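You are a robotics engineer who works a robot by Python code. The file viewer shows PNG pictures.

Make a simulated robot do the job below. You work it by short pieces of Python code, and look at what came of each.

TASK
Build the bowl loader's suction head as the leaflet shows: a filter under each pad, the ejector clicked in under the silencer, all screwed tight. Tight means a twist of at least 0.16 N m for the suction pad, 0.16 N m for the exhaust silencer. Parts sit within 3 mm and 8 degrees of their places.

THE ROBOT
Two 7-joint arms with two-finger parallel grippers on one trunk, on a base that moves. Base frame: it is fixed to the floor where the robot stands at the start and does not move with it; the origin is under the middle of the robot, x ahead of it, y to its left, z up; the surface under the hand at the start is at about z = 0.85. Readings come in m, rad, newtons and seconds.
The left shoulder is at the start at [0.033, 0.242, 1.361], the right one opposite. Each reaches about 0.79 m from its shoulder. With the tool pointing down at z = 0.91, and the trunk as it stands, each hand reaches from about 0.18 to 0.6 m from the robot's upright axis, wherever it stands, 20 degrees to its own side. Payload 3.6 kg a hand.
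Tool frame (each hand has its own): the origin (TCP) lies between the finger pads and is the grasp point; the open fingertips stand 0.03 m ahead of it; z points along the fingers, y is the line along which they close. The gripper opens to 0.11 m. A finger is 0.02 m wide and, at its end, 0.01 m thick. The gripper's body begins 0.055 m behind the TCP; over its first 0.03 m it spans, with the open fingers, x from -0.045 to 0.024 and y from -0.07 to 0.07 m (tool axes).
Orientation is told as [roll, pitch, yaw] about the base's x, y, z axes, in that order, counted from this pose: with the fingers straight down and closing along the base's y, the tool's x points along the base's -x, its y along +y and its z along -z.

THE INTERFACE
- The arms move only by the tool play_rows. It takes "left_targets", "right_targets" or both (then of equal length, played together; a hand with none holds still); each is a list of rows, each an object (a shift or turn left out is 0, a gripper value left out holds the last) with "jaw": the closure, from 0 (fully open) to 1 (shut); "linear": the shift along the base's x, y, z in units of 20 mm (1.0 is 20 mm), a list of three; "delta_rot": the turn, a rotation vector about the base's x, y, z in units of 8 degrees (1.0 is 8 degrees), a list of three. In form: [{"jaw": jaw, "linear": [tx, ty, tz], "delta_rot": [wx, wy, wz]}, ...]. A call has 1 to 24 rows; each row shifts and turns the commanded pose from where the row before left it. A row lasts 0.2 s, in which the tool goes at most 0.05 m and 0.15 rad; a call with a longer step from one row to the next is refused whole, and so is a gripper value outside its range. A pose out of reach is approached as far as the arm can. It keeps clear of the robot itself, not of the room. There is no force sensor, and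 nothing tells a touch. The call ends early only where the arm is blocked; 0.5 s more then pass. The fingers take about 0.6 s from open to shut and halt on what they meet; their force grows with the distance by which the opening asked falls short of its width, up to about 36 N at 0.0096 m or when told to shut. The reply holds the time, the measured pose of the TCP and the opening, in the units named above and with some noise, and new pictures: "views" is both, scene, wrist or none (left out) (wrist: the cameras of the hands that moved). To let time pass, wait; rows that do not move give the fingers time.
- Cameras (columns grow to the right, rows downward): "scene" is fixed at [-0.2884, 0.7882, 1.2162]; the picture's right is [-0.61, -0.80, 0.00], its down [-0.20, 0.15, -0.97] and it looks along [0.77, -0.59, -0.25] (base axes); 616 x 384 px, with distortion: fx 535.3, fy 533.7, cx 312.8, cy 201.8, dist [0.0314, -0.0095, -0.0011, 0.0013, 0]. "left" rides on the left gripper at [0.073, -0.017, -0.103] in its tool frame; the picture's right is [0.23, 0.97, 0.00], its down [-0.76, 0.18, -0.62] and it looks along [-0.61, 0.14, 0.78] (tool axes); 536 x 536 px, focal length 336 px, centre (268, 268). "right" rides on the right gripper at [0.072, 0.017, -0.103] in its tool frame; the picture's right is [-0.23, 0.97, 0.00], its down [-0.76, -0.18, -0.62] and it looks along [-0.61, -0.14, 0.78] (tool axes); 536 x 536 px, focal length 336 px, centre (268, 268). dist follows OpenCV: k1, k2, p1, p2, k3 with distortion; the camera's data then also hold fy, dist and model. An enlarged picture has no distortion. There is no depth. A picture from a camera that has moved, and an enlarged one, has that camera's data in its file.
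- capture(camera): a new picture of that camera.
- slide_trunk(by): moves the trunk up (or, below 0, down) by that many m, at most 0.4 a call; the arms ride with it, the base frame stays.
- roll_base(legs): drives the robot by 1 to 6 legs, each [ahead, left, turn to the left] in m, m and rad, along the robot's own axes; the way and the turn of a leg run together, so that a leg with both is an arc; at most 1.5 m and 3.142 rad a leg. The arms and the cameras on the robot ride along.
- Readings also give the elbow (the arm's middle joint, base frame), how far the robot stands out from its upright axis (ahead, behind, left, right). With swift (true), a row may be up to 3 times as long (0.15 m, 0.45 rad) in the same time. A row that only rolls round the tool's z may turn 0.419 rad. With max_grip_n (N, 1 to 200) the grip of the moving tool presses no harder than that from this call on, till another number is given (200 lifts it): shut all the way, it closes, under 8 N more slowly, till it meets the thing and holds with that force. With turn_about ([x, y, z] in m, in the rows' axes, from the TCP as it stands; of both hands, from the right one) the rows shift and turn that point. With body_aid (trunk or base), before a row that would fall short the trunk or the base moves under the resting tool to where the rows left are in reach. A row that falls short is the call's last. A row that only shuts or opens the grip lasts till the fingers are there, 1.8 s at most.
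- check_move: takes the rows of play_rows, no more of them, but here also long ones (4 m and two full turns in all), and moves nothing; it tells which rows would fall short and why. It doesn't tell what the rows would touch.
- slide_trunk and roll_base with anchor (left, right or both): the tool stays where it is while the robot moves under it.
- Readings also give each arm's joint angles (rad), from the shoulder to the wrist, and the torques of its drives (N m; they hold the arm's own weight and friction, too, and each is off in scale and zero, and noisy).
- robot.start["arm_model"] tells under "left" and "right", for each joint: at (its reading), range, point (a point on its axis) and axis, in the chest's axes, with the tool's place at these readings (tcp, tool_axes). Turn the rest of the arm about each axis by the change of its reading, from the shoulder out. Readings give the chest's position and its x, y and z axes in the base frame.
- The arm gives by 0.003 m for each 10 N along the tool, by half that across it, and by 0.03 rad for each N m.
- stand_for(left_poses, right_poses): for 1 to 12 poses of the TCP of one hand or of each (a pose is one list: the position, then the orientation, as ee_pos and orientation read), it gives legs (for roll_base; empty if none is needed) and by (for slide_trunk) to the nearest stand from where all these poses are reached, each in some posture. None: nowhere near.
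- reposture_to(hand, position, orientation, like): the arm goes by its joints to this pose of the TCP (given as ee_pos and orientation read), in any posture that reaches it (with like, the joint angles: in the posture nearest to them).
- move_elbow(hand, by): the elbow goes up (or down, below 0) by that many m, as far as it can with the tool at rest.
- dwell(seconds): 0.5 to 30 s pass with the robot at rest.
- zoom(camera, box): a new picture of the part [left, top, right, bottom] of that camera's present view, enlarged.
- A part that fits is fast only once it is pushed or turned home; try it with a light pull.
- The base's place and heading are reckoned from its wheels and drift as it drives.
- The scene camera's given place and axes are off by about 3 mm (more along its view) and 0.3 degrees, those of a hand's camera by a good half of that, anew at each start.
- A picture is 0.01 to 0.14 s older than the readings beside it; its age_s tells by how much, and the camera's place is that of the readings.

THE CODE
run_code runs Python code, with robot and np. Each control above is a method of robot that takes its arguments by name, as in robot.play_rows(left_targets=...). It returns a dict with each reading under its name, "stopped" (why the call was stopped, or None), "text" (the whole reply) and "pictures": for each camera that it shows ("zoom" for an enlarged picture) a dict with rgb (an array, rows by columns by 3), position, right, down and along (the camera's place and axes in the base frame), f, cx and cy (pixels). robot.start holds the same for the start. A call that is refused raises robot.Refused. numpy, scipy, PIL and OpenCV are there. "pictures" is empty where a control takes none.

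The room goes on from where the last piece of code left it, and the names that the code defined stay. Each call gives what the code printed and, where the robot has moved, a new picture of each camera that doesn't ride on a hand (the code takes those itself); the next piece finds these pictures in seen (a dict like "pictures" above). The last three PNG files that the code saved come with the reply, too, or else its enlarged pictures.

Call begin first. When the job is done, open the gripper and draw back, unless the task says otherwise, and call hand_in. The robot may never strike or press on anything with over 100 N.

Request:
begin()

```text
The code runs in /workdir/runs/start0.
t: 0.0
left_ee_pos: [0.3035, 0.3586, 1.1303]
left_orientation: [0.002, -0.001, 0.001]
left_opening: 0.11
left_joint angles: [0.588, 1.431, -0.649, 2.309, 2.044, -1.927, 1.442]
left_joint torques: [7.31, 8.33, 6.63, 1.05, 0.0, -0.04, 0.01]
left_elbow: [0.0849, 0.5467, 1.3175]
right_ee_pos: [0.4696, 0.0187, 1.2101]
right_orientation: [0.0, 0.0, -0.001]
right_opening: 0.11
right_joint angles: [1.833, 0.084, -1.772, 1.323, -1.847, 1.751, -2.48]
right_joint torques: [18.16, 1.58, 6.4, -1.73, 0.02, -0.2, -0.03]
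right_elbow: [0.342, -0.2375, 1.4257]
trunk travel left (down, up): [-0.475, 0.288]
robot x, y, heading: [-0.0033, 0.001, 0.0]
stands out: [0.528, 0.284, 0.619, 0.306]
chest position: [0.014, 0.0004, 1.3624]
chest axes: [[0.9993, 0.0, -0.0368], [0.0, 1.0, -0.0002], [0.0368, 0.0002, 0.9993]]
at 0 s; pictures: scene
```

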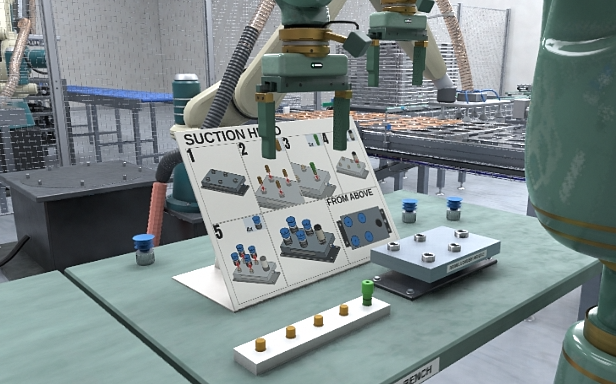

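```python
from PIL import Image
import json
def save(p,name):
    Image.fromarray(p['rgb']).save(name)
r=robot.zoom(camera='scene',box=[165,110,405,320]); save(r['pictures']['zoom'],'z1.png'); print(r['text']); print(r['pictures']['zoom']['rgb'].shape)
r=robot.capture(camera='left'); save(r['pictures']['left'],'l.png')
r=robot.capture(camera='right'); save(r['pictures']['right'],'r.png')
print({k:v for k,v in r['pictures']['right'].items() if k!='rgb'})
print(r.keys())
print(robot.start['arm_model'])
```

```text
1.83 times; it has an f, cx and cy of its own
(385, 616, 3)
{'position': array([0.3974, 0.0363, 1.3131]), 'right': array([0.2278, 0.9737, 0.0018]), 'down': array([ 0.7616, -0.1794,  0.6227]), 'along': array([ 0.6066, -0.1405, -0.7825]), 'f': 336.1, 'cx': 268.0, 'cy': 268.0, 'age_s': 0.046}
dict_keys(['stopped', 'text', 'taken', 'pictures'])
{'left': {'at': [0.58765, 1.43152, -0.64891, 2.30977, 2.0443, -1.92719, 1.44182], 'range': [[-1.15192, 2.96706], [-0.40143, 2.56563], [-2.56563, 2.56563], [0.03491, 2.51327], [-2.86234, 2.86234], [-2.86234, 2.86234], [-3.00197, 3.00197]], 'point': [[0.0195, 0.1734, 0.0003], [0.0195, 0.2414, 0.0003], [0.0267, 0.3341, -0.0105], [0.0725, 0.548, -0.0373], [0.1567, 0.5005, -0.0375], [0.2906, 0.3577, -0.0305], [0.2926, 0.3578, -0.0854]], 'axis': [[0.0, -1.0, -0.0002], [0.832, -0.0001, 0.5547], [-0.077, -0.9903, 0.1153], [-0.0651, -0.1104, -0.9918], [-0.6836, 0.729, -0.0362], [-0.8764, -0.1124, 0.4683], [-0.0367, -0.0004, 0.9993]], 'slides': [False, False, False, False, False, False, False], 'tcp': [0.2975, 0.3578, -0.2203], 'tool_axes': [[-0.9993, -0.001, -0.0367], [-0.001, 1.0, 0.0004], [0.0367, 0.0004, -0.9993]]}, 'right': {'at': [1.83242, 0.08325, -1.77116, 1.32296, -1.84743, 1.75074, -2.47994], 'range': [[-1.15192, 2.96706], [-0.40143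, 2.56563], [-2.56563, 2.56563], [0.03491, 2.51327], [-2.86234, 2.86234], [-2.86234, 2.86234], [-3.00197, 3.00197]], 'point': [[0.0195, -0.174, 0.0002], [0.0195, -0.242, 0.0002], [0.1096, -0.2498, 0.0244], [0.3236, -0.2395, 0.0757], [0.3833, -0.1634, 0.0748], [0.4542, 0.018, 0.0548], [0.4563, 0.018, -0.0002]], 'axis': [[0.0, -1.0, -0.0002], [0.259, 0.0002, -0.9659], [0.9625, -0.0832, 0.2581], [-0.2378, 0.1981, 0.9509], [0.3624, 0.9264, -0.1023], [-0.5132, 0.6833, -0.5193], [0.037, 0.0003, -0.9993]], 'slides': [False, False, False, False, False, False, False], 'tcp': [0.4613, 0.018, -0.1351], 'tool_axes': [[-0.9993, 0.0, -0.037], [0.0, 1.0, 0.0003], [0.037, 0.0003, -0.9993]]}}
at 0 s; pictures: z1.png, l.png, r.png
```

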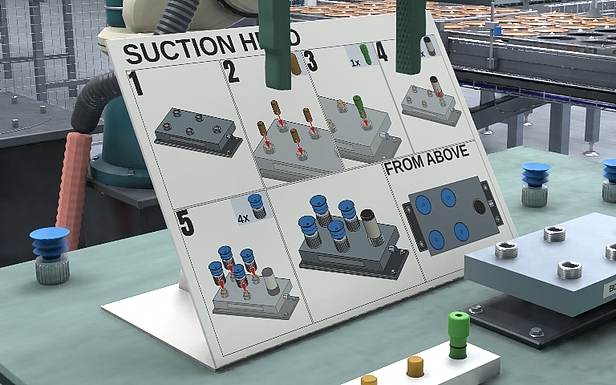

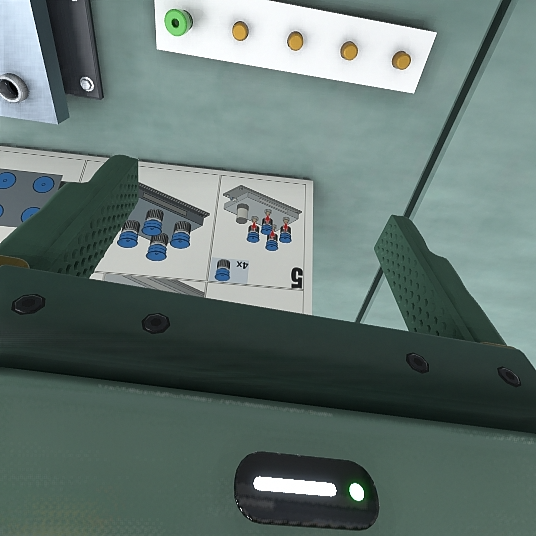

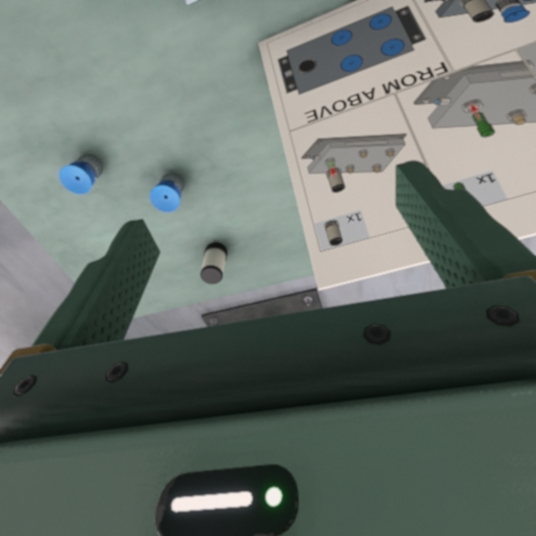

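```python
def zs(cam,box,name):
    r=robot.zoom(camera=cam,box=box); p=r['pictures']['zoom']; save(p,name); return p
zs('scene',[180,125,300,225],'z1.png')
zs('scene',[270,120,400,215],'z2.png')
zs('scene',[205,195,400,310],'z3.png')
```

```text
at 0 s; pictures: z1.png, z2.png, z3.png
```

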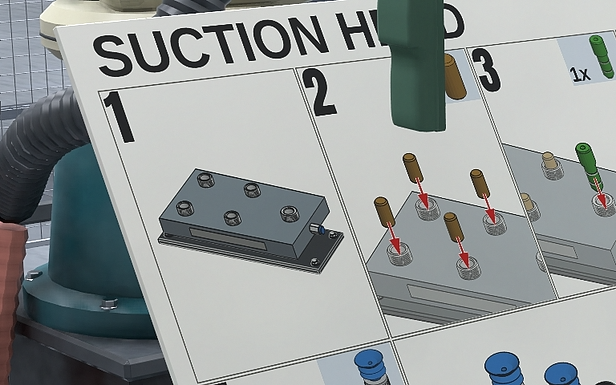

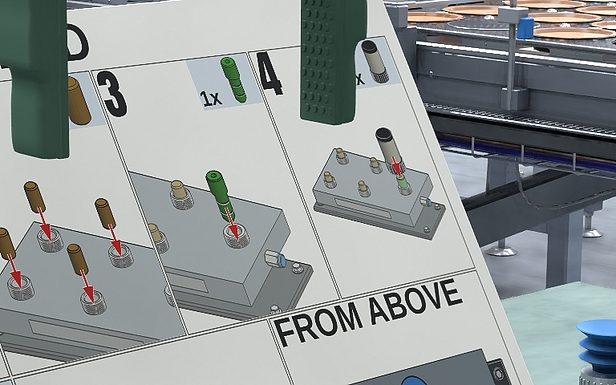

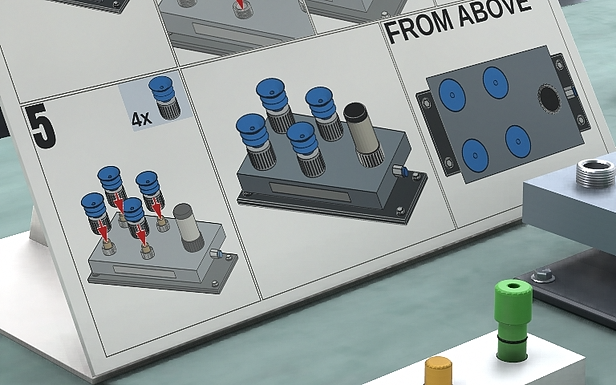

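```python
zs('scene',[360,190,520,305],'z1.png')
zs('scene',[225,270,405,384],'z2.png')
zs('scene',[100,220,200,285],'z3.png')
```

```text
at 0 s; pictures: z1.png, z2.png, z3.png
```

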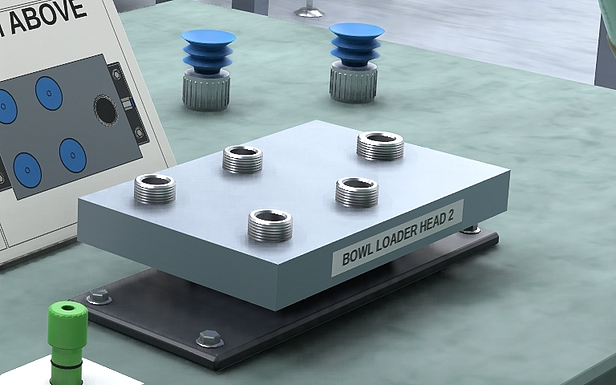

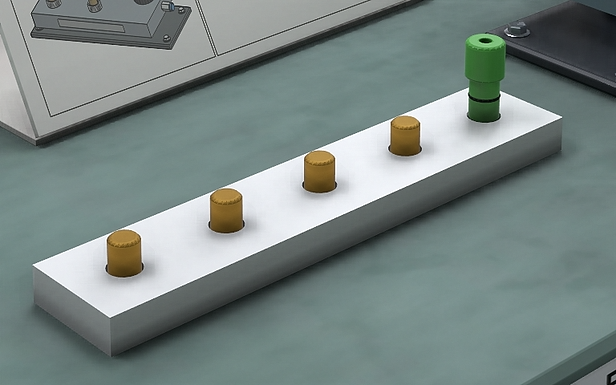

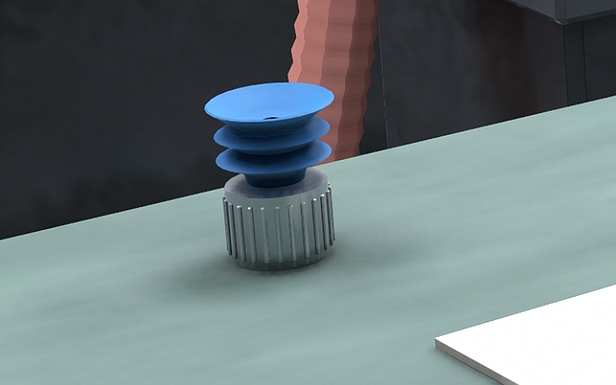

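```python
import cv2, time
from scipy.spatial.transform import Rotation as Ro
np.set_printoptions(precision=4,suppress=True,linewidth=160)
R0=np.diag([-1.,1,-1])
def Rof(o): return Ro.from_euler('xyz',o).as_matrix()@R0
def oof(R): return Ro.from_matrix(R@R0.T).as_euler('xyz')
def ray(p,u,v):
    fx=p['f']; fy=p.get('fy',fx)
    if p.get('dist') is not None and np.any(np.array(p['dist'])!=0):
        K=np.array([[fx,0,p['cx']],[0,fy,p['cy']],[0,0,1]])
        x,y=cv2.undistortPoints(np.array([[[u,v]]],float),K,np.array(p['dist'],float))[0,0]
    else: x=(u-p['cx'])/fx; y=(v-p['cy'])/fy
    d=np.array(p['along'])+x*np.array(p['right'])+y*np.array(p['down'])
    return np.array(p['position']),d/np.linalg.norm(d)
def onz(p,u,v,z):
    o,d=ray(p,u,v); return o+d*(z-o[2])/d[2]
def proj(p,X):
    X=np.atleast_2d(X)-np.array(p['position'])
    c=np.stack([X@np.array(p['right']),X@np.array(p['down']),X@np.array(p['along'])],1)
    fx=p['f']; fy=p.get('fy',fx)
    K=np.array([[fx,0,p['cx']],[0,fy,p['cy']],[0,0,1]])
    d=np.array(p['dist'],float) if p.get('dist') is not None else np.zeros(5)
    return cv2.projectPoints(c,np.zeros(3),np.zeros(3),K,d)[0][:,0,:].squeeze()
def tri(obs):
    A=np.zeros((3,3));b=np.zeros(3)
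    for p,u,v in obs:
        o,d=ray(p,u,v); M=np.eye(3)-np.outer(d,d); A+=M; b+=M@o
    X=np.linalg.solve(A,b)
    return X,[float(np.linalg.norm(np.cross(X-ray(p,u,v)[0],ray(p,u,v)[1]))) for p,u,v in obs]
def cap(c,name=None):
    p=robot.capture(camera=c)['pictures'][c]
    if name: save(p,name)
    return p
S0=cap('scene'); L0=cap('left'); Rr0=cap('right')
print({k:v for k,v in S0.items() if k!='rgb'})
for n,(u,v) in dict(padL=(145,262),padR1=(409,219),padR2=(453,218),rackc=(255,374),rack2=(391,315),leaf1=(172,278),leaf2=(235,314),leaf3=(375,262)).items(): print(n,onz(S0,u,v,0.85))
print(tri([(S0,368,282),(L0,176,21)]))
print(tri([(S0,260,340),(L0,402,61)]))
print(tri([(S0,394,244),(L0,10,88)]))
print(tri([(S0,409,202),(Rr0,165,197)]))
print(tri([(S0,454,199),(Rr0,77,178)]))
print(onz(Rr0,216,252,0.85))
print(robot.start.keys())
```

```text
{'position': array([-0.2884,  0.7882,  1.2162]), 'right': array([-0.6056, -0.7958,  0.    ]), 'down': array([-0.1985,  0.151 , -0.9684]), 'along': array([ 0.7706, -0.5865, -0.2494]), 'f': 535.3, 'cx': 312.8, 'cy': 201.8, 'fy': 533.7, 'dist': array([ 0.0314, -0.0095, -0.0011,  0.0013,  0.    ]), 'model': 'radial', 'age_s': 0.035}
padL [0.6695 0.4608 0.85  ]
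padR1 [ 0.5671 -0.1572  0.85  ]
padR2 [ 0.5082 -0.2491  0.85  ]
rackc [0.2154 0.4932 0.85  ]
rack2 [0.2275 0.2479 0.85  ]
leaf1 [0.5634 0.4519 0.85  ]
leaf2 [0.3722 0.433  0.85  ]
leaf3 [0.404  0.1123 0.85  ]
(array([0.2591, 0.2702, 0.8982]), [0.0023444958775577004, 0.0023444958775577524])
(array([0.2447, 0.4691, 0.8753]), [0.0016709179327329302, 0.0016709179327329703])
(array([0.3387, 0.1342, 0.9082]), [0.002366939317075714, 0.0023669393170756715])
(array([ 0.5671, -0.1495,  0.8943]), [0.0032589648869217327, 0.0032589648869217123])
(array([ 0.5147, -0.2502,  0.896 ]), [0.003870448857543003, 0.0038704488575431323])
[ 0.7024 -0.1248  0.85  ]
dict_keys(['stopped', 'text', 't', 'left_ee_pos', 'left_orientation', 'left_opening', 'left_joint angles', 'left_joint torques', 'left_elbow', 'right_ee_pos', 'right_orientation', 'right_opening', 'right_joint angles', 'right_joint torques', 'right_elbow', 'trunk travel left (down, up)', 'robot x, y, heading', 'stands out', 'chest position', 'chest axes', 'pictures', 'arm_model'])
at 0 s; pictures: none, as the robot has not moved
```

```python
ST=dict(robot.start)
def upd(r):
    for k,v in r.items():
        if k not in('pictures','text'): ST[k]=v
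    if r.get('stopped'): print('STOPPED:',r['stopped'])
    return r
def pos(h): return np.array(ST[h+'_ee_pos'],float)
def rot(h): return Rof(ST[h+'_orientation'])
def jn(h): return np.array(ST[h+'_joint angles'])
def tq(h): return np.array(ST[h+'_joint torques'])
def show(h): print(h,'t',ST['t'],'pos',pos(h),'ori',np.array(ST[h+'_orientation']),'open',ST[h+'_opening'],'q',jn(h),'tq',tq(h))
def mkrows(dp,dr,step=0.03,rstep=0.12,jaw=None,n=None):
    if n is None: n=max(1,int(np.ceil(max(np.linalg.norm(dp)/step,np.linalg.norm(dr)/rstep))))
    rows=[]
    for i in range(n):
        d={'linear':[float(x) for x in np.array(dp)/n/0.02],'delta_rot':[float(x) for x in np.array(dr)/n/np.radians(8)]}
        if jaw is not None: d['jaw']=float(jaw)
        rows.append(d)
    return rows
def play(h,rows,**kw):
    r=None
    for i in range(0,len(rows),24):
        r=upd(robot.play_rows(**{h+'_targets':rows[i:i+24]},**kw))
        if r.get('stopped'): break
    return r
def delta(h,P,o):
    dp=np.array(P,float)-pos(h) if P is not None else np.zeros(3)
    dr=Ro.from_matrix(Rof(o)@rot(h).T).as_rotvec() if o is not None else np.zeros(3)
    return dp,dr
def go(h,P=None,o=None,step=0.03,rstep=0.12,jaw=None,**kw):
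    dp,dr=delta(h,P,o)
    return play(h,mkrows(dp,dr,step,rstep,jaw),**kw)
def chk(h,P=None,o=None):
    dp,dr=delta(h,P,o)
    r=robot.check_move(**{h+'_targets':mkrows(dp,dr,n=12)}); print(r['text']); return r
def rel(h,dp=(0,0,0),dr=(0,0,0),step=0.03,rstep=0.12,jaw=None,n=None,**kw):
    return play(h,mkrows(np.array(dp,float),np.array(dr,float),step,rstep,jaw,n),**kw)
r=go('left',[0.30,0.40,1.28],[0,0,0]); print(r['text'])
r=go('right',[0.45,-0.15,1.25],[0,0,0]); print(r['text'])
L1=cap('left','l.png'); R1=cap('right','r.png')
```

```text
t: 1.7
left_ee_pos: [0.3013, 0.3999, 1.2799]
left_orientation: [0.0, -0.001, -0.001]
left_opening: 0.11
left_joint angles: [0.977, 1.489, -0.511, 2.183, 2.803, -2.538, 1.724]
left_joint torques: [6.91, 6.57, 6.38, -0.98, -0.09, 0.02, -0.08]
left_elbow: [0.0829, 0.5524, 1.3584]
right_ee_pos: [0.47, 0.0184, 1.2101]
right_orientation: [0.0, 0.0, -0.001]
right_opening: 0.11
right_joint angles: [1.833, 0.084, -1.772, 1.321, -1.847, 1.751, -2.482]
right_joint torques: [18.4, 1.57, 6.6, -1.47, -0.02, -0.17, -0.05]
right_elbow: [0.342, -0.2375, 1.4257]
left joints allow a turn about the tool's z of: [4.712, -1.222]
trunk travel left (down, up): [-0.475, 0.288]
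robot x, y, heading: [-0.0033, 0.001, 0.0]
stands out: [0.529, 0.284, 0.62, 0.306]
chest position: [0.0141, 0.0003, 1.3624]
chest axes: [[0.9993, 0.0, -0.037], [0.0, 1.0, -0.0002], [0.037, 0.0002, 0.9993]]
t: 3.4
left_ee_pos: [0.3006, 0.3999, 1.2804]
left_orientation: [0.002, -0.001, 0.001]
left_opening: 0.11
left_joint angles: [0.977, 1.491, -0.511, 2.183, 2.805, -2.539, 1.726]
left_joint torques: [7.8, 5.86, 6.17, -0.66, -0.01, -0.09, 0.01]
left_elbow: [0.0789, 0.5519, 1.3583]
right_ee_pos: [0.4505, -0.1509, 1.249]
right_orientation: [0.004, -0.003, 0.0]
right_opening: 0.11
right_joint angles: [1.983, 0.593, -1.826, 1.731, -1.829, 1.789, -2.613]
right_joint torques: [17.4, -0.9, 6.6, -1.67, -0.11, -0.06, -0.05]
right_elbow: [0.2907, -0.3926, 1.4552]
right joints allow a turn about the tool's z of: [6.109, -0.349]
trunk travel left (down, up): [-0.475, 0.288]
robot x, y, heading: [-0.0033, 0.001, 0.0]
stands out: [0.506, 0.284, 0.62, 0.463]
chest position: [0.0136, -0.0001, 1.3624]
chest axes: [[0.9993, 0.0001, -0.0366], [-0.0001, 1.0, 0.0002], [0.0366, -0.0002, 0.9993]]
at 3 s; pictures: scene, l.png, r.png
```

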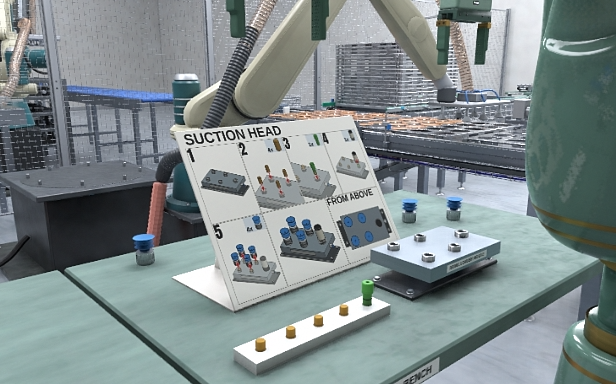

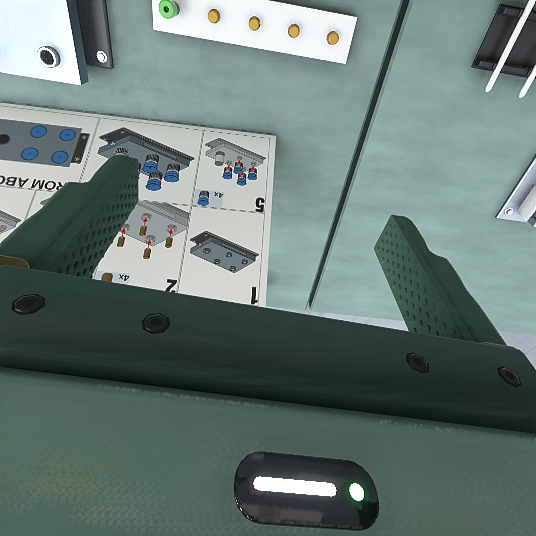

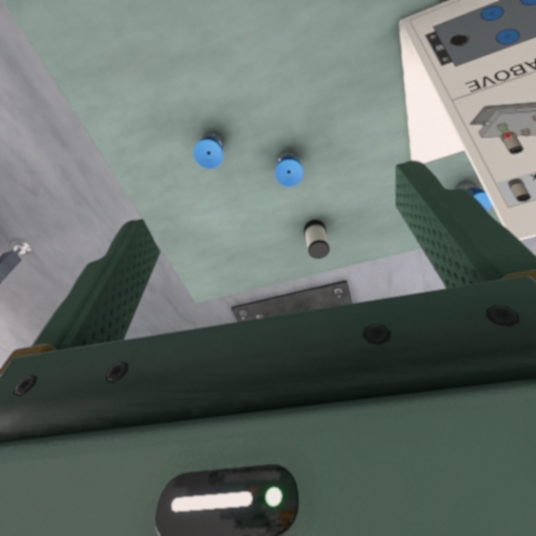

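```python
zs('scene',[235,125,325,215],'z1.png')
zs('scene',[300,115,390,205],'z2.png')
S1=cap('scene')
print('pad4',onz(R1,484,198,0.89),onz(R1,466,187,0.86))
print('sil',tri([(R1,319,249),(Rr0,211,275)]))
print(tri([(R1,289,172),(Rr0,165,197)]),tri([(R1,208,153),(Rr0,77,178)]))
print('leaf top R',tri([(S1,352,118),(R1,507,236),(Rr0,319,290)]))
print('leaf bot R',tri([(R1,399,20),(Rr0,259,43)]))
print('leaf bot L',tri([(S1,235,314),(L1,276,136),(L0,313,180)]))
print('table corner',onz(R1,196,301,.85),onz(R1,5,0,.85))
o,d=ray(S1,170,126); 
for y in (0.42,0.44,0.46): print(o+d*(y-o[1])/d[1])
r=go('right',[0.30,-0.05,1.15],[0,0,0]); show('right')
R2=cap('right','r.png')
```

```text
pad4 [0.6785 0.1313 0.89  ] [0.6715 0.1179 0.86  ]
sil (array([ 0.699 , -0.1239,  0.914 ]), [0.0009149569747349529, 0.0009149569747346811])
(array([ 0.5692, -0.1469,  0.8953]), [4.225130009610195e-05, 4.2251300095892044e-05]) (array([ 0.5187, -0.2503,  0.8914]), [4.059219998353965e-05, 4.059219998330826e-05])
leaf top R (array([0.5788, 0.031 , 1.1091]), [0.007231091494026767, 0.000555868584977235, 0.007596198434103717])
leaf bot R (array([0.4324, 0.0182, 0.8443]), [0.0004064658767629798, 0.0004064658767629567])
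leaf bot L (array([0.3835, 0.4313, 0.8465]), [0.004116736716581257, 0.001317792396683694, 0.002836435475102118])
table corner [ 0.8177 -0.3884  0.85  ] [ 0.3075 -0.4312  0.85  ]
[0.6042 0.42   1.1118]
[0.5557 0.44   1.1175]
[0.5072 0.46   1.1231]
right t 5.4 pos [ 0.3021 -0.0506  1.1504] ori [-0.002  0.     0.001] open 0.11 q [ 1.735  0.38  -1.777  2.178 -2.056  1.644 -1.85 ] tq [14.12  1.01  6.53 -0.61  0.07 -0.26 -0.06]
at 5 s; pictures: scene, z1.png, z2.png, r.png
```

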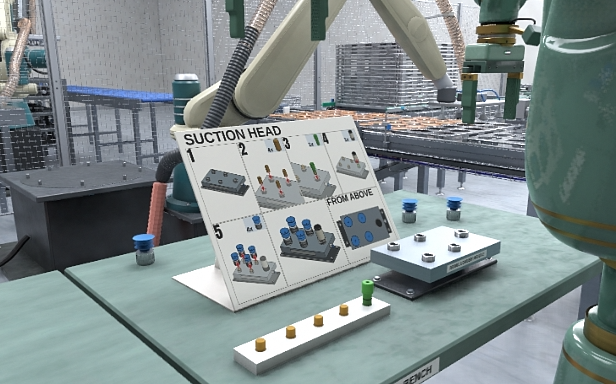

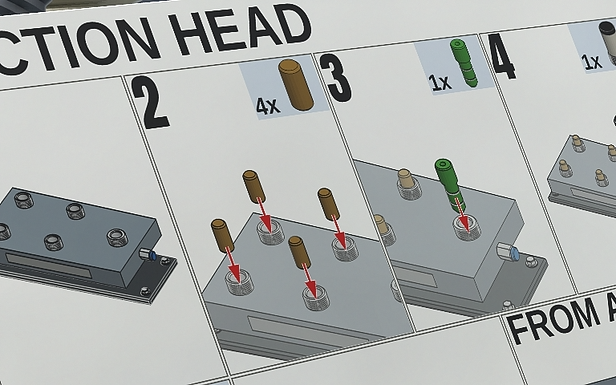

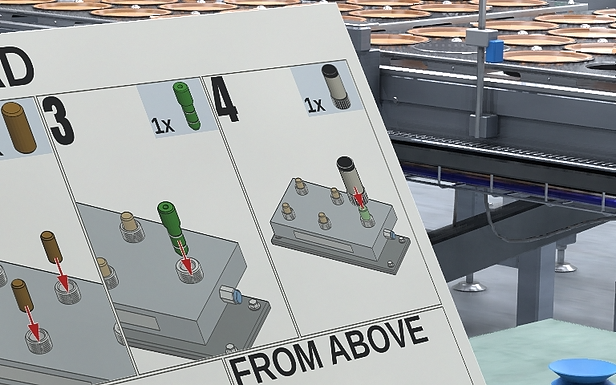

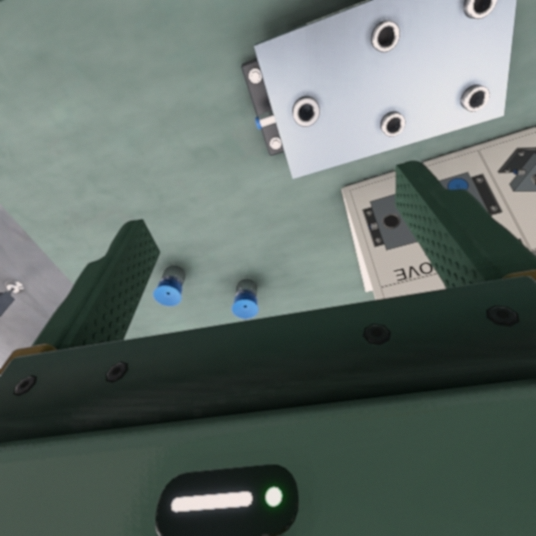

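```python
r=go('right',[0.28,0.05,1.07],[0,0,0]); show('right')
R3=cap('right','r.png')
Z3=zs('right',[130,0,430,200],'z1.png'); print({k:v for k,v in Z3.items() if k!='rgb'}, Z3['rgb'].shape)
SZ=zs('scene',[365,215,510,305],'z2.png')
```

```text
right t 7.0 pos [0.277  0.0503 1.0698] ori [-0.002  0.002  0.001] open 0.11 q [ 1.552  0.021 -1.864  1.908 -2.185  1.566 -1.688] tq [14.26  0.48  6.84  1.07 -0.21 -0.29 -0.01]
{'position': array([0.2059, 0.0676, 1.1731]), 'right': array([ 0.2284,  0.9736, -0.0023]), 'down': array([ 0.7621, -0.1774,  0.6227]), 'along': array([ 0.6059, -0.1441, -0.7824]), 'f': 600.5, 'cx': 246.6, 'cy': 478.8, 'age_s': 0.038} (536, 536, 3)
at 7 s; pictures: scene, r.png, z1.png, z2.png
```

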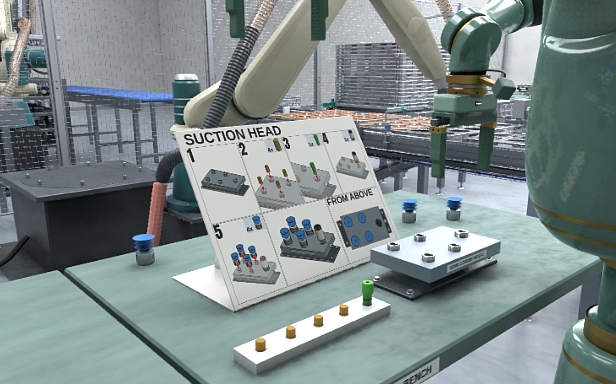

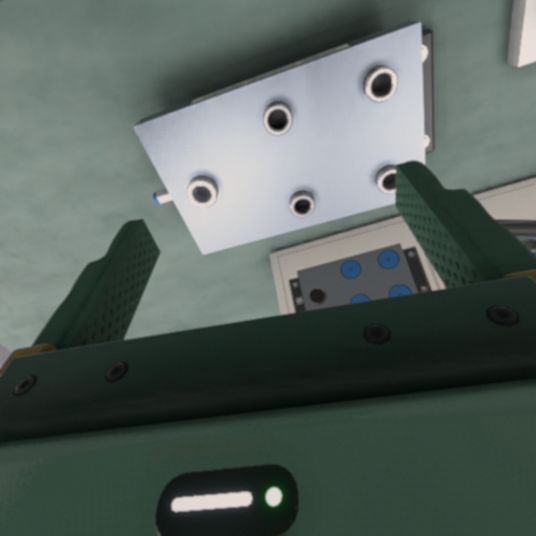

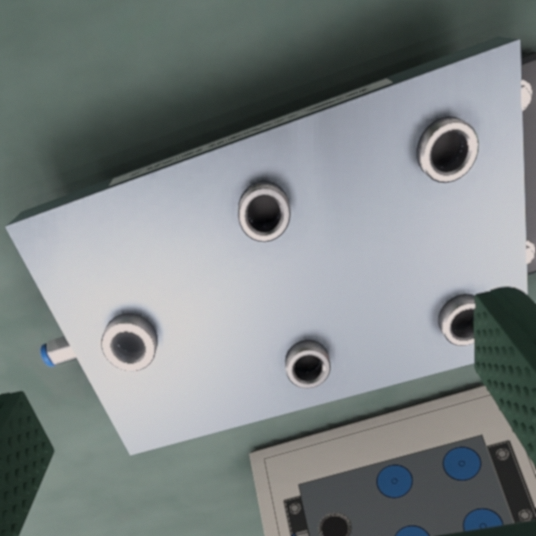

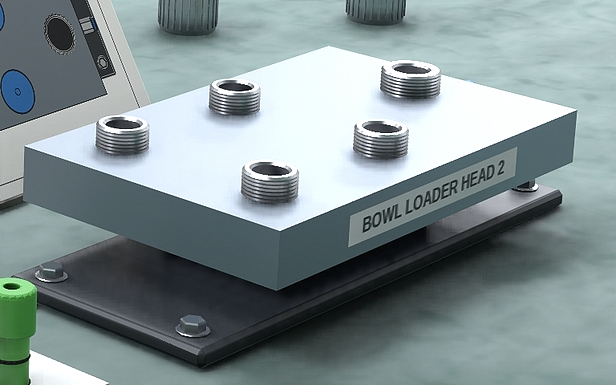

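```python
P={}
P['E']=tri([(Z3,128,343),(R2,305,112),(SZ,410,68)])
P['A']=tri([(Z3,447,150),(R2,480,2),(SZ,270,169)])  # near left
P['B']=tri([(Z3,264,213),(R2,385,37),(SZ,381,126)])  # near right
P['C']=tri([(R2,476,98),(SZ,122,123)])  # far left
P['D']=tri([(Z3,307,366),(R2,393,124),(SZ,234,85)])  # far right
P['c1']=tri([(Z3,520,40),(SZ,279,231)])
P['c2']=tri([(Z3,6,226),(SZ,577,110),(R2,254,46)])
P['c3']=tri([(Z3,131,455),(SZ,328,46),(R2,292,178)])
P['c4']=tri([(SZ,24,146),(R2,504,116)])
for k,v in P.items(): print(k,v[0],np.array(v[1]))
def plane(X):
    X=np.array(X); c=X.mean(0); u,s,vt=np.linalg.svd(X-c); n=vt[2]*np.sign(vt[2][2]); return c,n,(X-c)@n
print(plane([P[k][0] for k in 'ABCDE'])); print(plane([P[k][0] for k in ['c1','c2','c3','c4']]))
```

```text
E [ 0.3146 -0.0173  0.9113] [0.0018 0.0026 0.0043]
A [0.2658 0.1312 0.9115] [0.002  0.0024 0.0044]
B [0.2719 0.0573 0.9117] [0.0023 0.0025 0.0048]
C [0.3378 0.1374 0.912 ] [0.0034 0.0034]
D [0.3446 0.0633 0.9124] [0.0019 0.0024 0.0043]
c1 [0.2361 0.1592 0.9015] [0.004 0.004]
c2 [ 0.254  -0.0527  0.9003] [0.0025 0.0052 0.003 ]
c3 [ 0.3811 -0.042   0.9019] [0.0032 0.0055 0.0024]
c4 [0.3628 0.1698 0.903 ] [0.0047 0.0047]
(array([0.3069, 0.0744, 0.9118]), array([-0.0077, -0.003 ,  1.    ]), array([-0.0001,  0.0003, -0.0002,  0.0003, -0.0003]))
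(array([0.3085, 0.0586, 0.9016]), array([-0.0116, -0.0063,  0.9999]), array([ 0., -0.,  0., -0.]))
at 7 s; pictures: none, as the robot has not moved
```

```python
for i in range(4):
    p=cap('right'); upd(robot.dwell(seconds=0.5)); print(p['position'],p['along'],p['right'],pos('right'),ST['right_orientation'])
for h,P_ in [('left',[0.245,0.469,0.88]),('left',[0.314,-0.017,0.94]),('left',[0.27,0.057,0.93]),('left',[0.67,0.46,0.87]),('right',[0.70,-0.124,0.89]),('right',[0.675,0.12,0.87]),('left',[0.675,0.12,0.87]),('right',[0.569,-0.147,0.87]),('right',[0.519,-0.25,0.87]),('right',[0.338,0.137,0.92])]:
    r=robot.stand_for(**{h+'_poses':[P_+[0,0,0]]}); print(h,P_,r['text'])
```

```text
[0.2059 0.0676 1.1731] [ 0.6059 -0.1441 -0.7824] [ 0.2284  0.9736 -0.0023] [0.2771 0.0503 1.07  ] [0.0, 0.0, 0.001]
[0.206  0.0675 1.1733] [ 0.6062 -0.143  -0.7824] [ 0.2281  0.9737 -0.0011] [0.2772 0.0503 1.07  ] [0.0, 0.0, 0.001]
[0.206  0.0675 1.1733] [ 0.6062 -0.1432 -0.7824] [ 0.2283  0.9736 -0.0013] [0.2772 0.0503 1.07  ] [0.0, 0.0, 0.001]
[0.206  0.0676 1.1733] [ 0.6062 -0.1432 -0.7824] [ 0.2282  0.9736 -0.0013] [0.2772 0.0503 1.07  ] [0.0, 0.0, 0.001]
left [0.245, 0.469, 0.88] legs: []
by: 0.0
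left [0.314, -0.017, 0.94] legs: [[-0.075, -0.075, 0.0]]
by: -0.1
left [0.27, 0.057, 0.93] legs: []
by: 0.1
left [0.67, 0.46, 0.87] legs: [[0.0, 0.225, 0.0], [0.0, 0.0, -0.524]]
by: -0.2
right [0.7, -0.124, 0.89] legs: [[0.075, 0.0, 0.0], [0.0, 0.0, 0.524]]
by: -0.1
right [0.675, 0.12, 0.87] legs: [[0.0, 0.0, 1.047]]
by: -0.2
left [0.675, 0.12, 0.87] legs: [[0.075, 0.0, 0.0], [0.0, 0.0, -0.524]]
by: -0.1
right [0.569, -0.147, 0.87] legs: []
by: -0.3
right [0.519, -0.25, 0.87] legs: []
by: -0.2
right [0.338, 0.137, 0.92] legs: []
by: -0.2
at 9 s; pictures: scene
```

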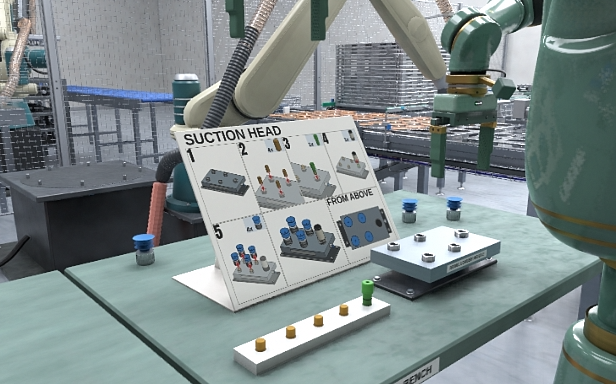

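```python
N={k:P[k][0].copy() for k in 'ABCDE'}
def zoom_at(cam,X,half=45,p=None):
    if p is None: p=cap(cam)
    u,v=proj(p,X); H,W=p['rgb'].shape[:2]
    hx=half*W/H
    u=np.clip(u,hx,W-hx); v=np.clip(v,half,H-half)
    return robot.zoom(camera=cam,box=[int(round(u-hx)),int(round(v-half)),int(round(u+hx)),int(round(v+half))])['pictures']['zoom']
def mosaic(ims,name,cols=3,size=None):
    ims=[i['rgb'] if isinstance(i,dict) else i for i in ims]
    if size: ims=[cv2.resize(i,(int(size*i.shape[1]/i.shape[0]),size),interpolation=cv2.INTER_AREA) for i in ims]
    h=max(i.shape[0] for i in ims); w=max(i.shape[1] for i in ims)
    rows=(len(ims)+cols-1)//cols
    M=np.zeros((rows*h,min(cols,len(ims))*w,3),np.uint8)
    for k,i in enumerate(ims): M[k//cols*h:k//cols*h+i.shape[0],k%cols*w:k%cols*w+i.shape[1]]=i
    Image.fromarray(M).save(name)
p=cap('right')
zz=[zoom_at('right',N[k],30,p) for k in 'ABE']
mosaic(zz,'z1.png'); print([z['f'] for z in zz])
zz=[zoom_at('scene',X,20) for X in (N['A'],[0.2591, 0.2702, 0.885])]
mosaic(zz,'z2.png')
```

```text
[3002.7, 3002.7, 3002.7]
at 9 s; pictures: z1.png, z2.png
```

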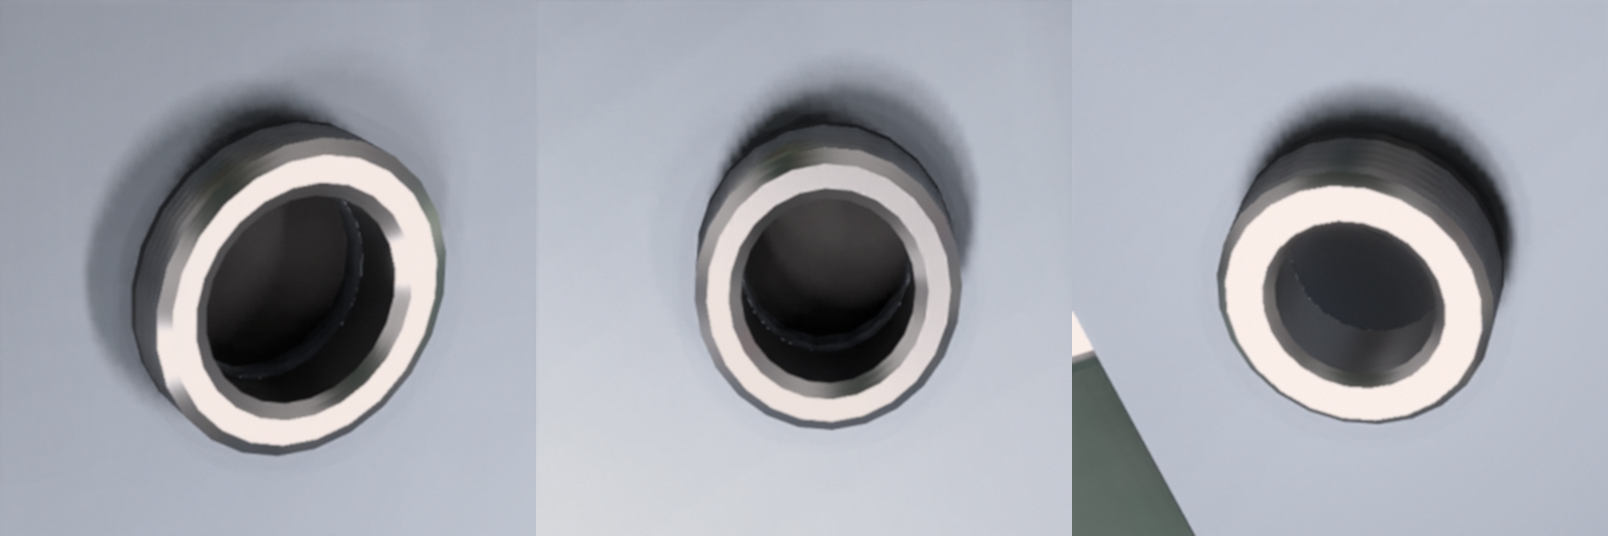

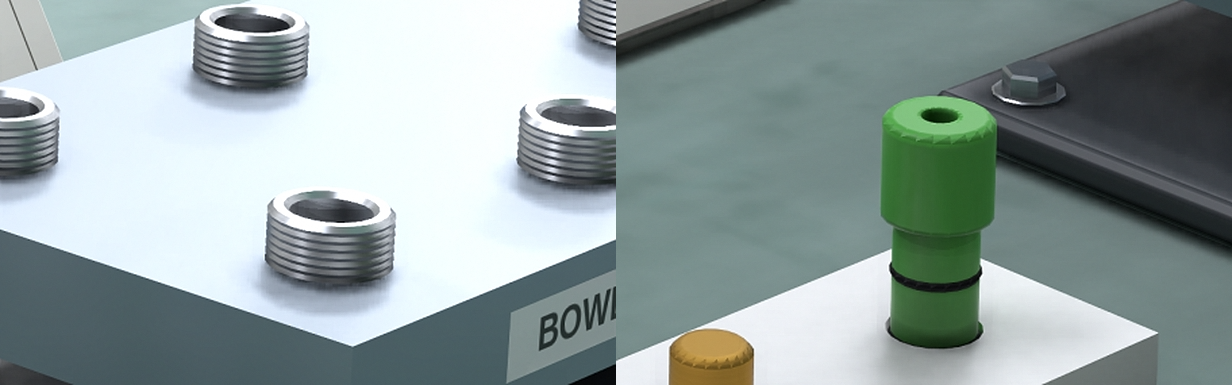

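```python
def rect(p,X,half=0.016,res=0.0001):
    n=int(round(2*half/res))+1; g=(np.arange(n)-(n-1)/2)*res
    # rows: -x (up = +x), cols: -y (left = +y)
    gy,gx=np.meshgrid(-g,-g)
    pts=np.stack([X[0]+gx.ravel(),X[1]+gy.ravel(),np.full(n*n,X[2])],1)
    uv=proj(p,pts).astype(np.float32)
    return cv2.remap(p['rgb'],uv[:,0].reshape(n,n),uv[:,1].reshape(n,n),cv2.INTER_LINEAR)
def samp(p,pts):
    uv=proj(p,pts.reshape(-1,3)).astype(np.float32)
    return cv2.remap(p['rgb'].astype(np.float32),uv[:,0].reshape(pts.shape[:-1]),uv[:,1].reshape(pts.shape[:-1]),cv2.INTER_LINEAR)
p=cap('right')
zz=[zoom_at('right',N[k],30,p) for k in 'ABE']
mosaic([rect(z,N[k]) for z,k in zip(zz,'ABE')],'z1.png')
```

```text
at 9 s; pictures: z1.png
```

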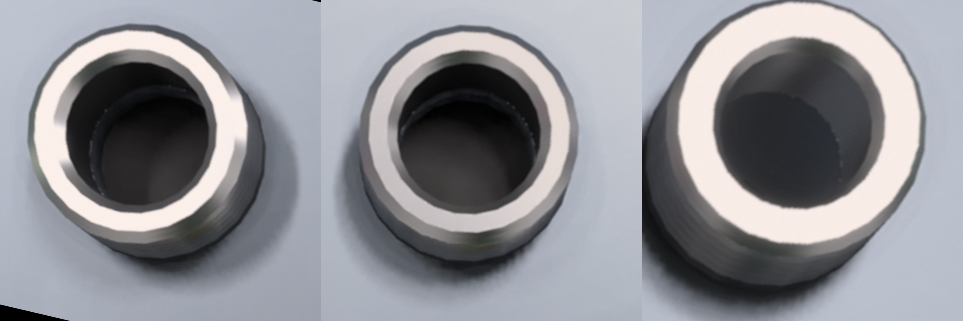

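```python
from scipy.optimize import least_squares
from scipy.ndimage import gaussian_filter, map_coordinates
RING={k:(0.0078,0.0098) for k in 'ABCD'}; RING['E']=(0.0085,0.0121)
def fit_edges(G,c,radii,signs,res,win,nang=90,mask=None):
    # G: scalar image; c centre (row,col); returns centre, radii, rms, inliers
    th=np.linspace(0,2*np.pi,nang,endpoint=False); out=[]
    for j,(r0,s) in enumerate(zip(radii,signs)):
        rr=np.arange(r0-win,r0+win+1e-9,0.25)
        v=map_coordinates(G,[c[0]+np.outer(np.sin(th),rr),c[1]+np.outer(np.cos(th),rr)],order=1,mode='nearest')
        d=np.gradient(v,axis=1)*s; i=d.argmax(1); m=d.max(1)
        good=(i>0)&(i<len(rr)-1)&(m>0.25*np.percentile(m,80))
        for t,ii in zip(th[good],i[good]): out.append((c[0]+np.sin(t)*rr[ii],c[1]+np.cos(t)*rr[ii],j))
    out=np.array(out); J=out[:,2].astype(int)
    f=lambda x:np.hypot(out[:,0]-x[0],out[:,1]-x[1])-x[2:][J]
    s=least_squares(f,np.r_[c,radii],loss='cauchy',f_scale=0.7); e=f(s.x)
    return s.x[:2],s.x[2:],np.mean(np.abs(e)<1.5)*len(e)/(nang*len(radii)),out
def findcirc(p,X,radii,signs,chan=None,search=0.008,res=0.0001,half=None):
    half=half or max(radii)+search+0.002
    I=rect(p,X,half,res); n=I.shape[0]
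    G=I.astype(np.float32).mean(2) if chan is None else I.astype(np.float32)@np.array(chan,np.float32)
    Gs=gaussian_filter(G,2.5); gr,gc=np.gradient(Gs)
    mag=np.hypot(gr,gc); k=np.minimum(1,3/(mag+1e-6)); gr=gr*k; gc=gc*k
    m=int(max(radii)/res)+6; yy,xx=np.mgrid[-m:m+1,-m:m+1]; rad=np.hypot(yy,xx)+1e-6
    w=sum(s*np.exp(-((rad-r/res)/2.0)**2) for r,s in zip(radii,signs))
    sc=cv2.filter2D(gr.astype(np.float32),-1,(w*yy/rad).astype(np.float32))+cv2.filter2D(gc.astype(np.float32),-1,(w*xx/rad).astype(np.float32))
    yy,xx=np.mgrid[:n,:n]; sc[np.hypot(yy-(n-1)/2,xx-(n-1)/2)>search/res]=-1e9
    c=np.array(np.unravel_index(sc.argmax(),sc.shape),float); rr=np.array(radii)/res
    G1=gaussian_filter(G,1.0)
    for win in (6,3.5):
        c,rr,q,pts=fit_edges(G1,c,rr,signs,res,win)
    C=np.array([X[0]-(c[0]-(n-1)/2)*res,X[1]-(c[1]-(n-1)/2)*res,X[2]])
    V=I.copy()
    for r in rr: cv2.circle(V,(int(c[1]*16),int(c[0]*16)),int(abs(r)*16),(255,0,0),1,cv2.LINE_AA,4)
    return dict(C=C,r=rr*res,q=q,uv=proj(p,C),vis=V)
def findring(p,k,X=None,**kw): return findcirc(p,N[k] if X is None else X,RING[k],(1,-1),**kw)
ff=[findring(z,k) for z,k in zip(zz,'ABE')]
for f in ff: print(f['C'],f['r'],f['q'])
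mosaic([f['vis'] for f in ff],'z1.png')
```

```text
[0.2687 0.1338 0.9115] [0.0082 0.01  ] 0.9222222222222223
[0.2747 0.0585 0.9117] [0.0082 0.01  ] 0.9888888888888889
[ 0.3183 -0.017   0.9113] [0.0086 0.0121] 1.0
at 9 s; pictures: z1.png
```

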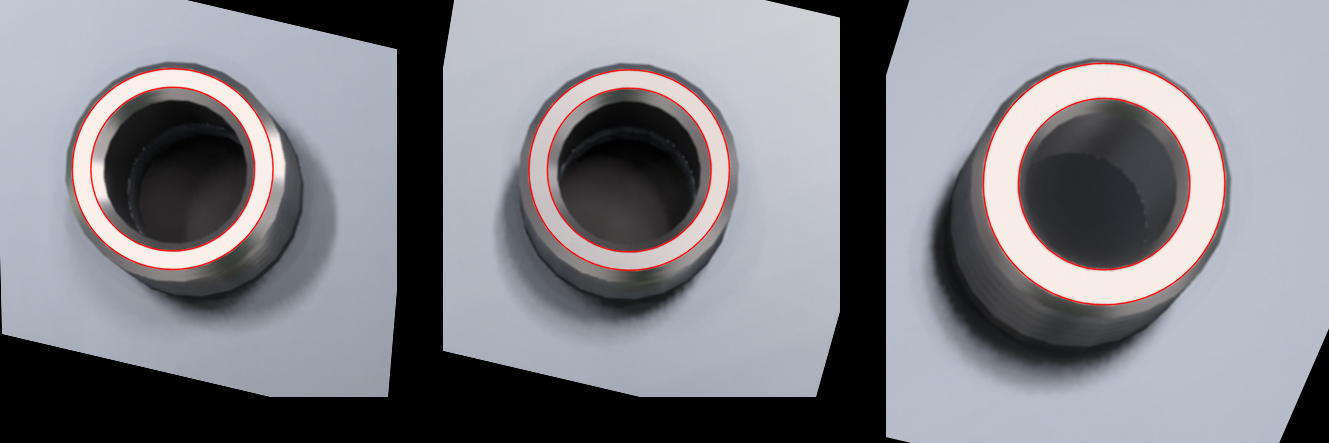

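```python
for k in 'ABCD': RING[k]=(0.0082,0.0100)
RING['E']=(0.0086,0.0121)
OBS={'left':[], 'right':[]}
def camR(p): return np.stack([p['right'],p['down'],p['along']],1).astype(float)
def visible(h,p,X):
    u,v=proj(p,X)
    return 25<u<511 and 25<v<(290)
def observe(h,keys='ABCDE',store=True):
    upd(robot.dwell(seconds=0.5))
    p=cap(h); out={}
    for k in keys:
        if not visible(h,p,N[k]): continue
        d=np.linalg.norm(N[k]-p['position'])
        z=zoom_at(h,N[k],max(24,int(336*0.026/d*1.2)),p)
        try: f=findring(z,k)
        except Exception as e: continue
        if f['q']>0.7 and np.abs(f['r']-RING[k]).max()<0.0005:
            out[k]=f
            if store: OBS[h].append(dict(k=k,o=np.array(z['position']),R=camR(z),xy=(f['uv']-[z['cx'],z['cy']])/z['f'],t=ST['t']))
    print(h,pos(h),np.array(ST[h+'_orientation']),{k:(np.round(f['C'][:2]*1000,1).tolist(),round(f['q'],2)) for k,f in out.items()})
    return out,p
ps=[]
o,p=observe('right'); ps.append(p)
for P_,o_ in [([0.31,0.04,1.03],[0,0,0]),([0.31,0.03,1.05],[0,0,0.7]),([0.31,0.03,1.05],[0,0,-0.8]),([0.31,0.02,1.05],[0,0,-1.6])]:
    r=go('right',P_,o_)
    if r['stopped']: break
    o,p=observe('right'); ps.append(p)
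show('right'); mosaic(ps,'z1.png',size=400)
```

```text
right [0.2772 0.0503 1.07  ] [0.    0.    0.001] {'A': ([268.7, 133.8], np.float64(0.91)), 'B': ([274.7, 58.5], np.float64(0.99)), 'D': ([348.5, 64.4], np.float64(0.91)), 'E': ([318.3, -17.0], np.float64(1.0))}
right [0.3108 0.0392 1.0283] [0.    0.    0.001] {'B': ([275.2, 59.7], np.float64(0.77)), 'D': ([349.6, 65.7], np.float64(0.89)), 'E': ([319.1, -16.3], np.float64(1.0))}
right [0.3088 0.032  1.0509] [0.    0.002 0.694] {'A': ([267.9, 135.3], np.float64(0.74)), 'B': ([274.0, 60.0], np.float64(0.91)), 'C': ([341.9, 141.0], np.float64(0.87)), 'D': ([347.9, 65.8], np.float64(0.88)), 'E': ([317.7, -15.4], np.float64(1.0))}
right [0.3118 0.029  1.0498] [-0.002  0.003 -0.793] {'D': ([348.9, 66.4], np.float64(1.0)), 'E': ([318.3, -15.3], np.float64(1.0))}
right [0.3097 0.0209 1.0502] [-0.001 -0.001 -1.602] {'D': ([348.1, 66.4], np.float64(0.95)), 'E': ([317.2, -15.4], np.float64(0.93))}
right t 18.8 pos [0.3097 0.0209 1.0502] ori [-0.001 -0.001 -1.602] open 0.11 q [ 1.33   0.171 -1.695  1.892 -2.452  1.813 -0.36 ] tq [15.03 -1.05  6.67  1.9  -0.08 -0.2  -0.05]
at 19 s; pictures: scene, z1.png
```

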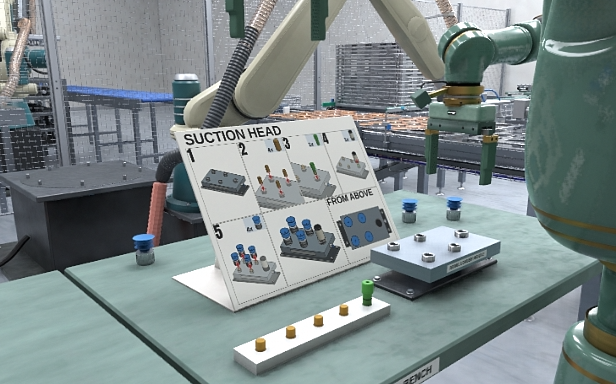

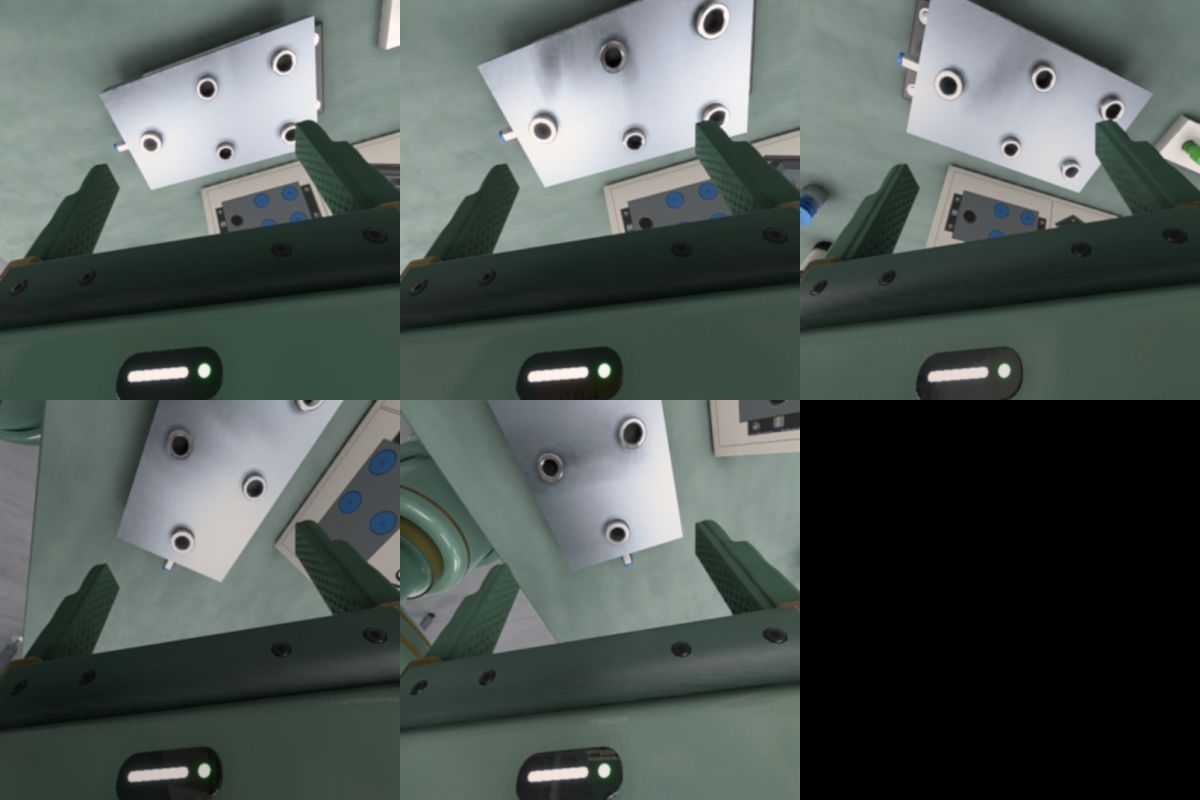

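```python
ps=[]
for P_,o_ in [([0.31,0.05,1.05],[0,0,-2.4]),([0.32,0.05,1.05],[0,0,-3.1]),([0.32,0.05,1.0],[0,0,-3.1]),([0.32,0.04,1.0],[0,0,-1.6]),([0.32,0.03,1.0],[0,0,-0.2]),([0.32,0.0,1.02],[0.35,0,0]),([0.30,0.03,1.02],[0,0.3,0])]:
    r=go('right',P_,o_)
    if r['stopped']: break
    o,p=observe('right'); ps.append(p)
show('right'); mosaic(ps,'z1.png',cols=4,size=360)
def BA(hands,keys='ABCDE'):
    def unpack(x):
        return {h:x[6*i:6*i+6] for i,h in enumerate(hands)},{k:x[6*len(hands)+3*j:6*len(hands)+3*j+3] for j,k in enumerate(keys)}
    def f(x):
        D,X=unpack(x); e=[]
        for h in hands:
            dR=Ro.from_rotvec(D[h][:3]).as_matrix()
            for ob in OBS[h]:
                o=ob['o']+ob['R']@D[h][3:]; c=(ob['R']@dR).T@(X[ob['k']]-o)
                e+=list((c[:2]/c[2]-ob['xy'])*c[2]*1000)
            e+=list(D[h][:3]/0.003*0.1)+list(D[h][3:]/0.002*0.1)
        return np.array(e)
    x0=np.r_[np.zeros(6*len(hands)),np.concatenate([N[k] for k in keys])]
    s=least_squares(f,x0,loss='soft_l1',f_scale=0.2,x_scale=1e-3); D,X=unpack(s.x)
    e=f(s.x); print('rms mm',e.std(),'max',np.abs(e).max())
    sd=np.sqrt(np.diag(np.linalg.inv(s.jac.T@s.jac)))*e.std()
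    for i,h in enumerate(hands): print(h,D[h]*1000,'sd',sd[6*i:6*i+6]*1000)
    for k in keys: print(k,X[k]*1000)
    return D,X
D,X=BA(['right'])
```

```text
right [0.3107 0.0506 1.0507] [-0.002  0.001 -2.399] {'D': ([349.1, 64.4], np.float64(0.8))}
right [0.3175 0.0489 1.0493] [-0.001 -0.004 -3.1  ] {}
right [0.3218 0.049  1.0012] [ 0.007  0.002 -3.1  ] {}
right [0.3208 0.0412 0.9989] [ 0.    -0.004 -1.604] {'E': ([317.4, -19.5], np.float64(0.97))}
right [0.3206 0.0295 1.0006] [-0.005  0.    -0.199] {'C': ([342.9, 140.5], np.float64(0.89)), 'D': ([348.8, 64.9], np.float64(0.91)), 'E': ([318.3, -17.0], np.float64(1.0))}
right [0.3188 0.     1.019 ] [ 0.351  0.001 -0.002] {'B': ([275.3, 61.3], np.float64(0.9)), 'C': ([343.4, 142.6], np.float64(0.83)), 'D': ([349.5, 67.1], np.float64(0.87)), 'E': ([319.2, -14.3], np.float64(0.97))}
right [0.2994 0.031  1.022 ] [0.002 0.302 0.002] {'A': ([268.2, 134.1], np.float64(0.9)), 'D': ([349.0, 64.2], np.float64(0.96)), 'E': ([318.4, -18.0], np.float64(1.0))}
right t 35.0 pos [0.2994 0.031  1.022 ] ori [0.002 0.302 0.002] open 0.11 q [ 1.592  0.023 -2.073  1.648 -1.635  1.264 -2.016] tq [15.47  0.98  6.35  0.32  0.13 -0.11 -0.01]
rms mm 0.5165029343607507 max 1.5917595357360275
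right [ -4.471    7.2576 -23.9078   0.0005  -0.6603   2.9683] sd [ 6.6905 12.8777 11.0622  3.2162  1.7979  2.0356]
A [266.8981 130.0867 917.1141]
B [275.3108  57.8692 915.9115]
C [338.7053 136.7451 917.2766]
D [347.0003  65.3056 916.3284]
E [318.4834 -14.0602 918.3755]
at 35 s; pictures: scene, z1.png
```

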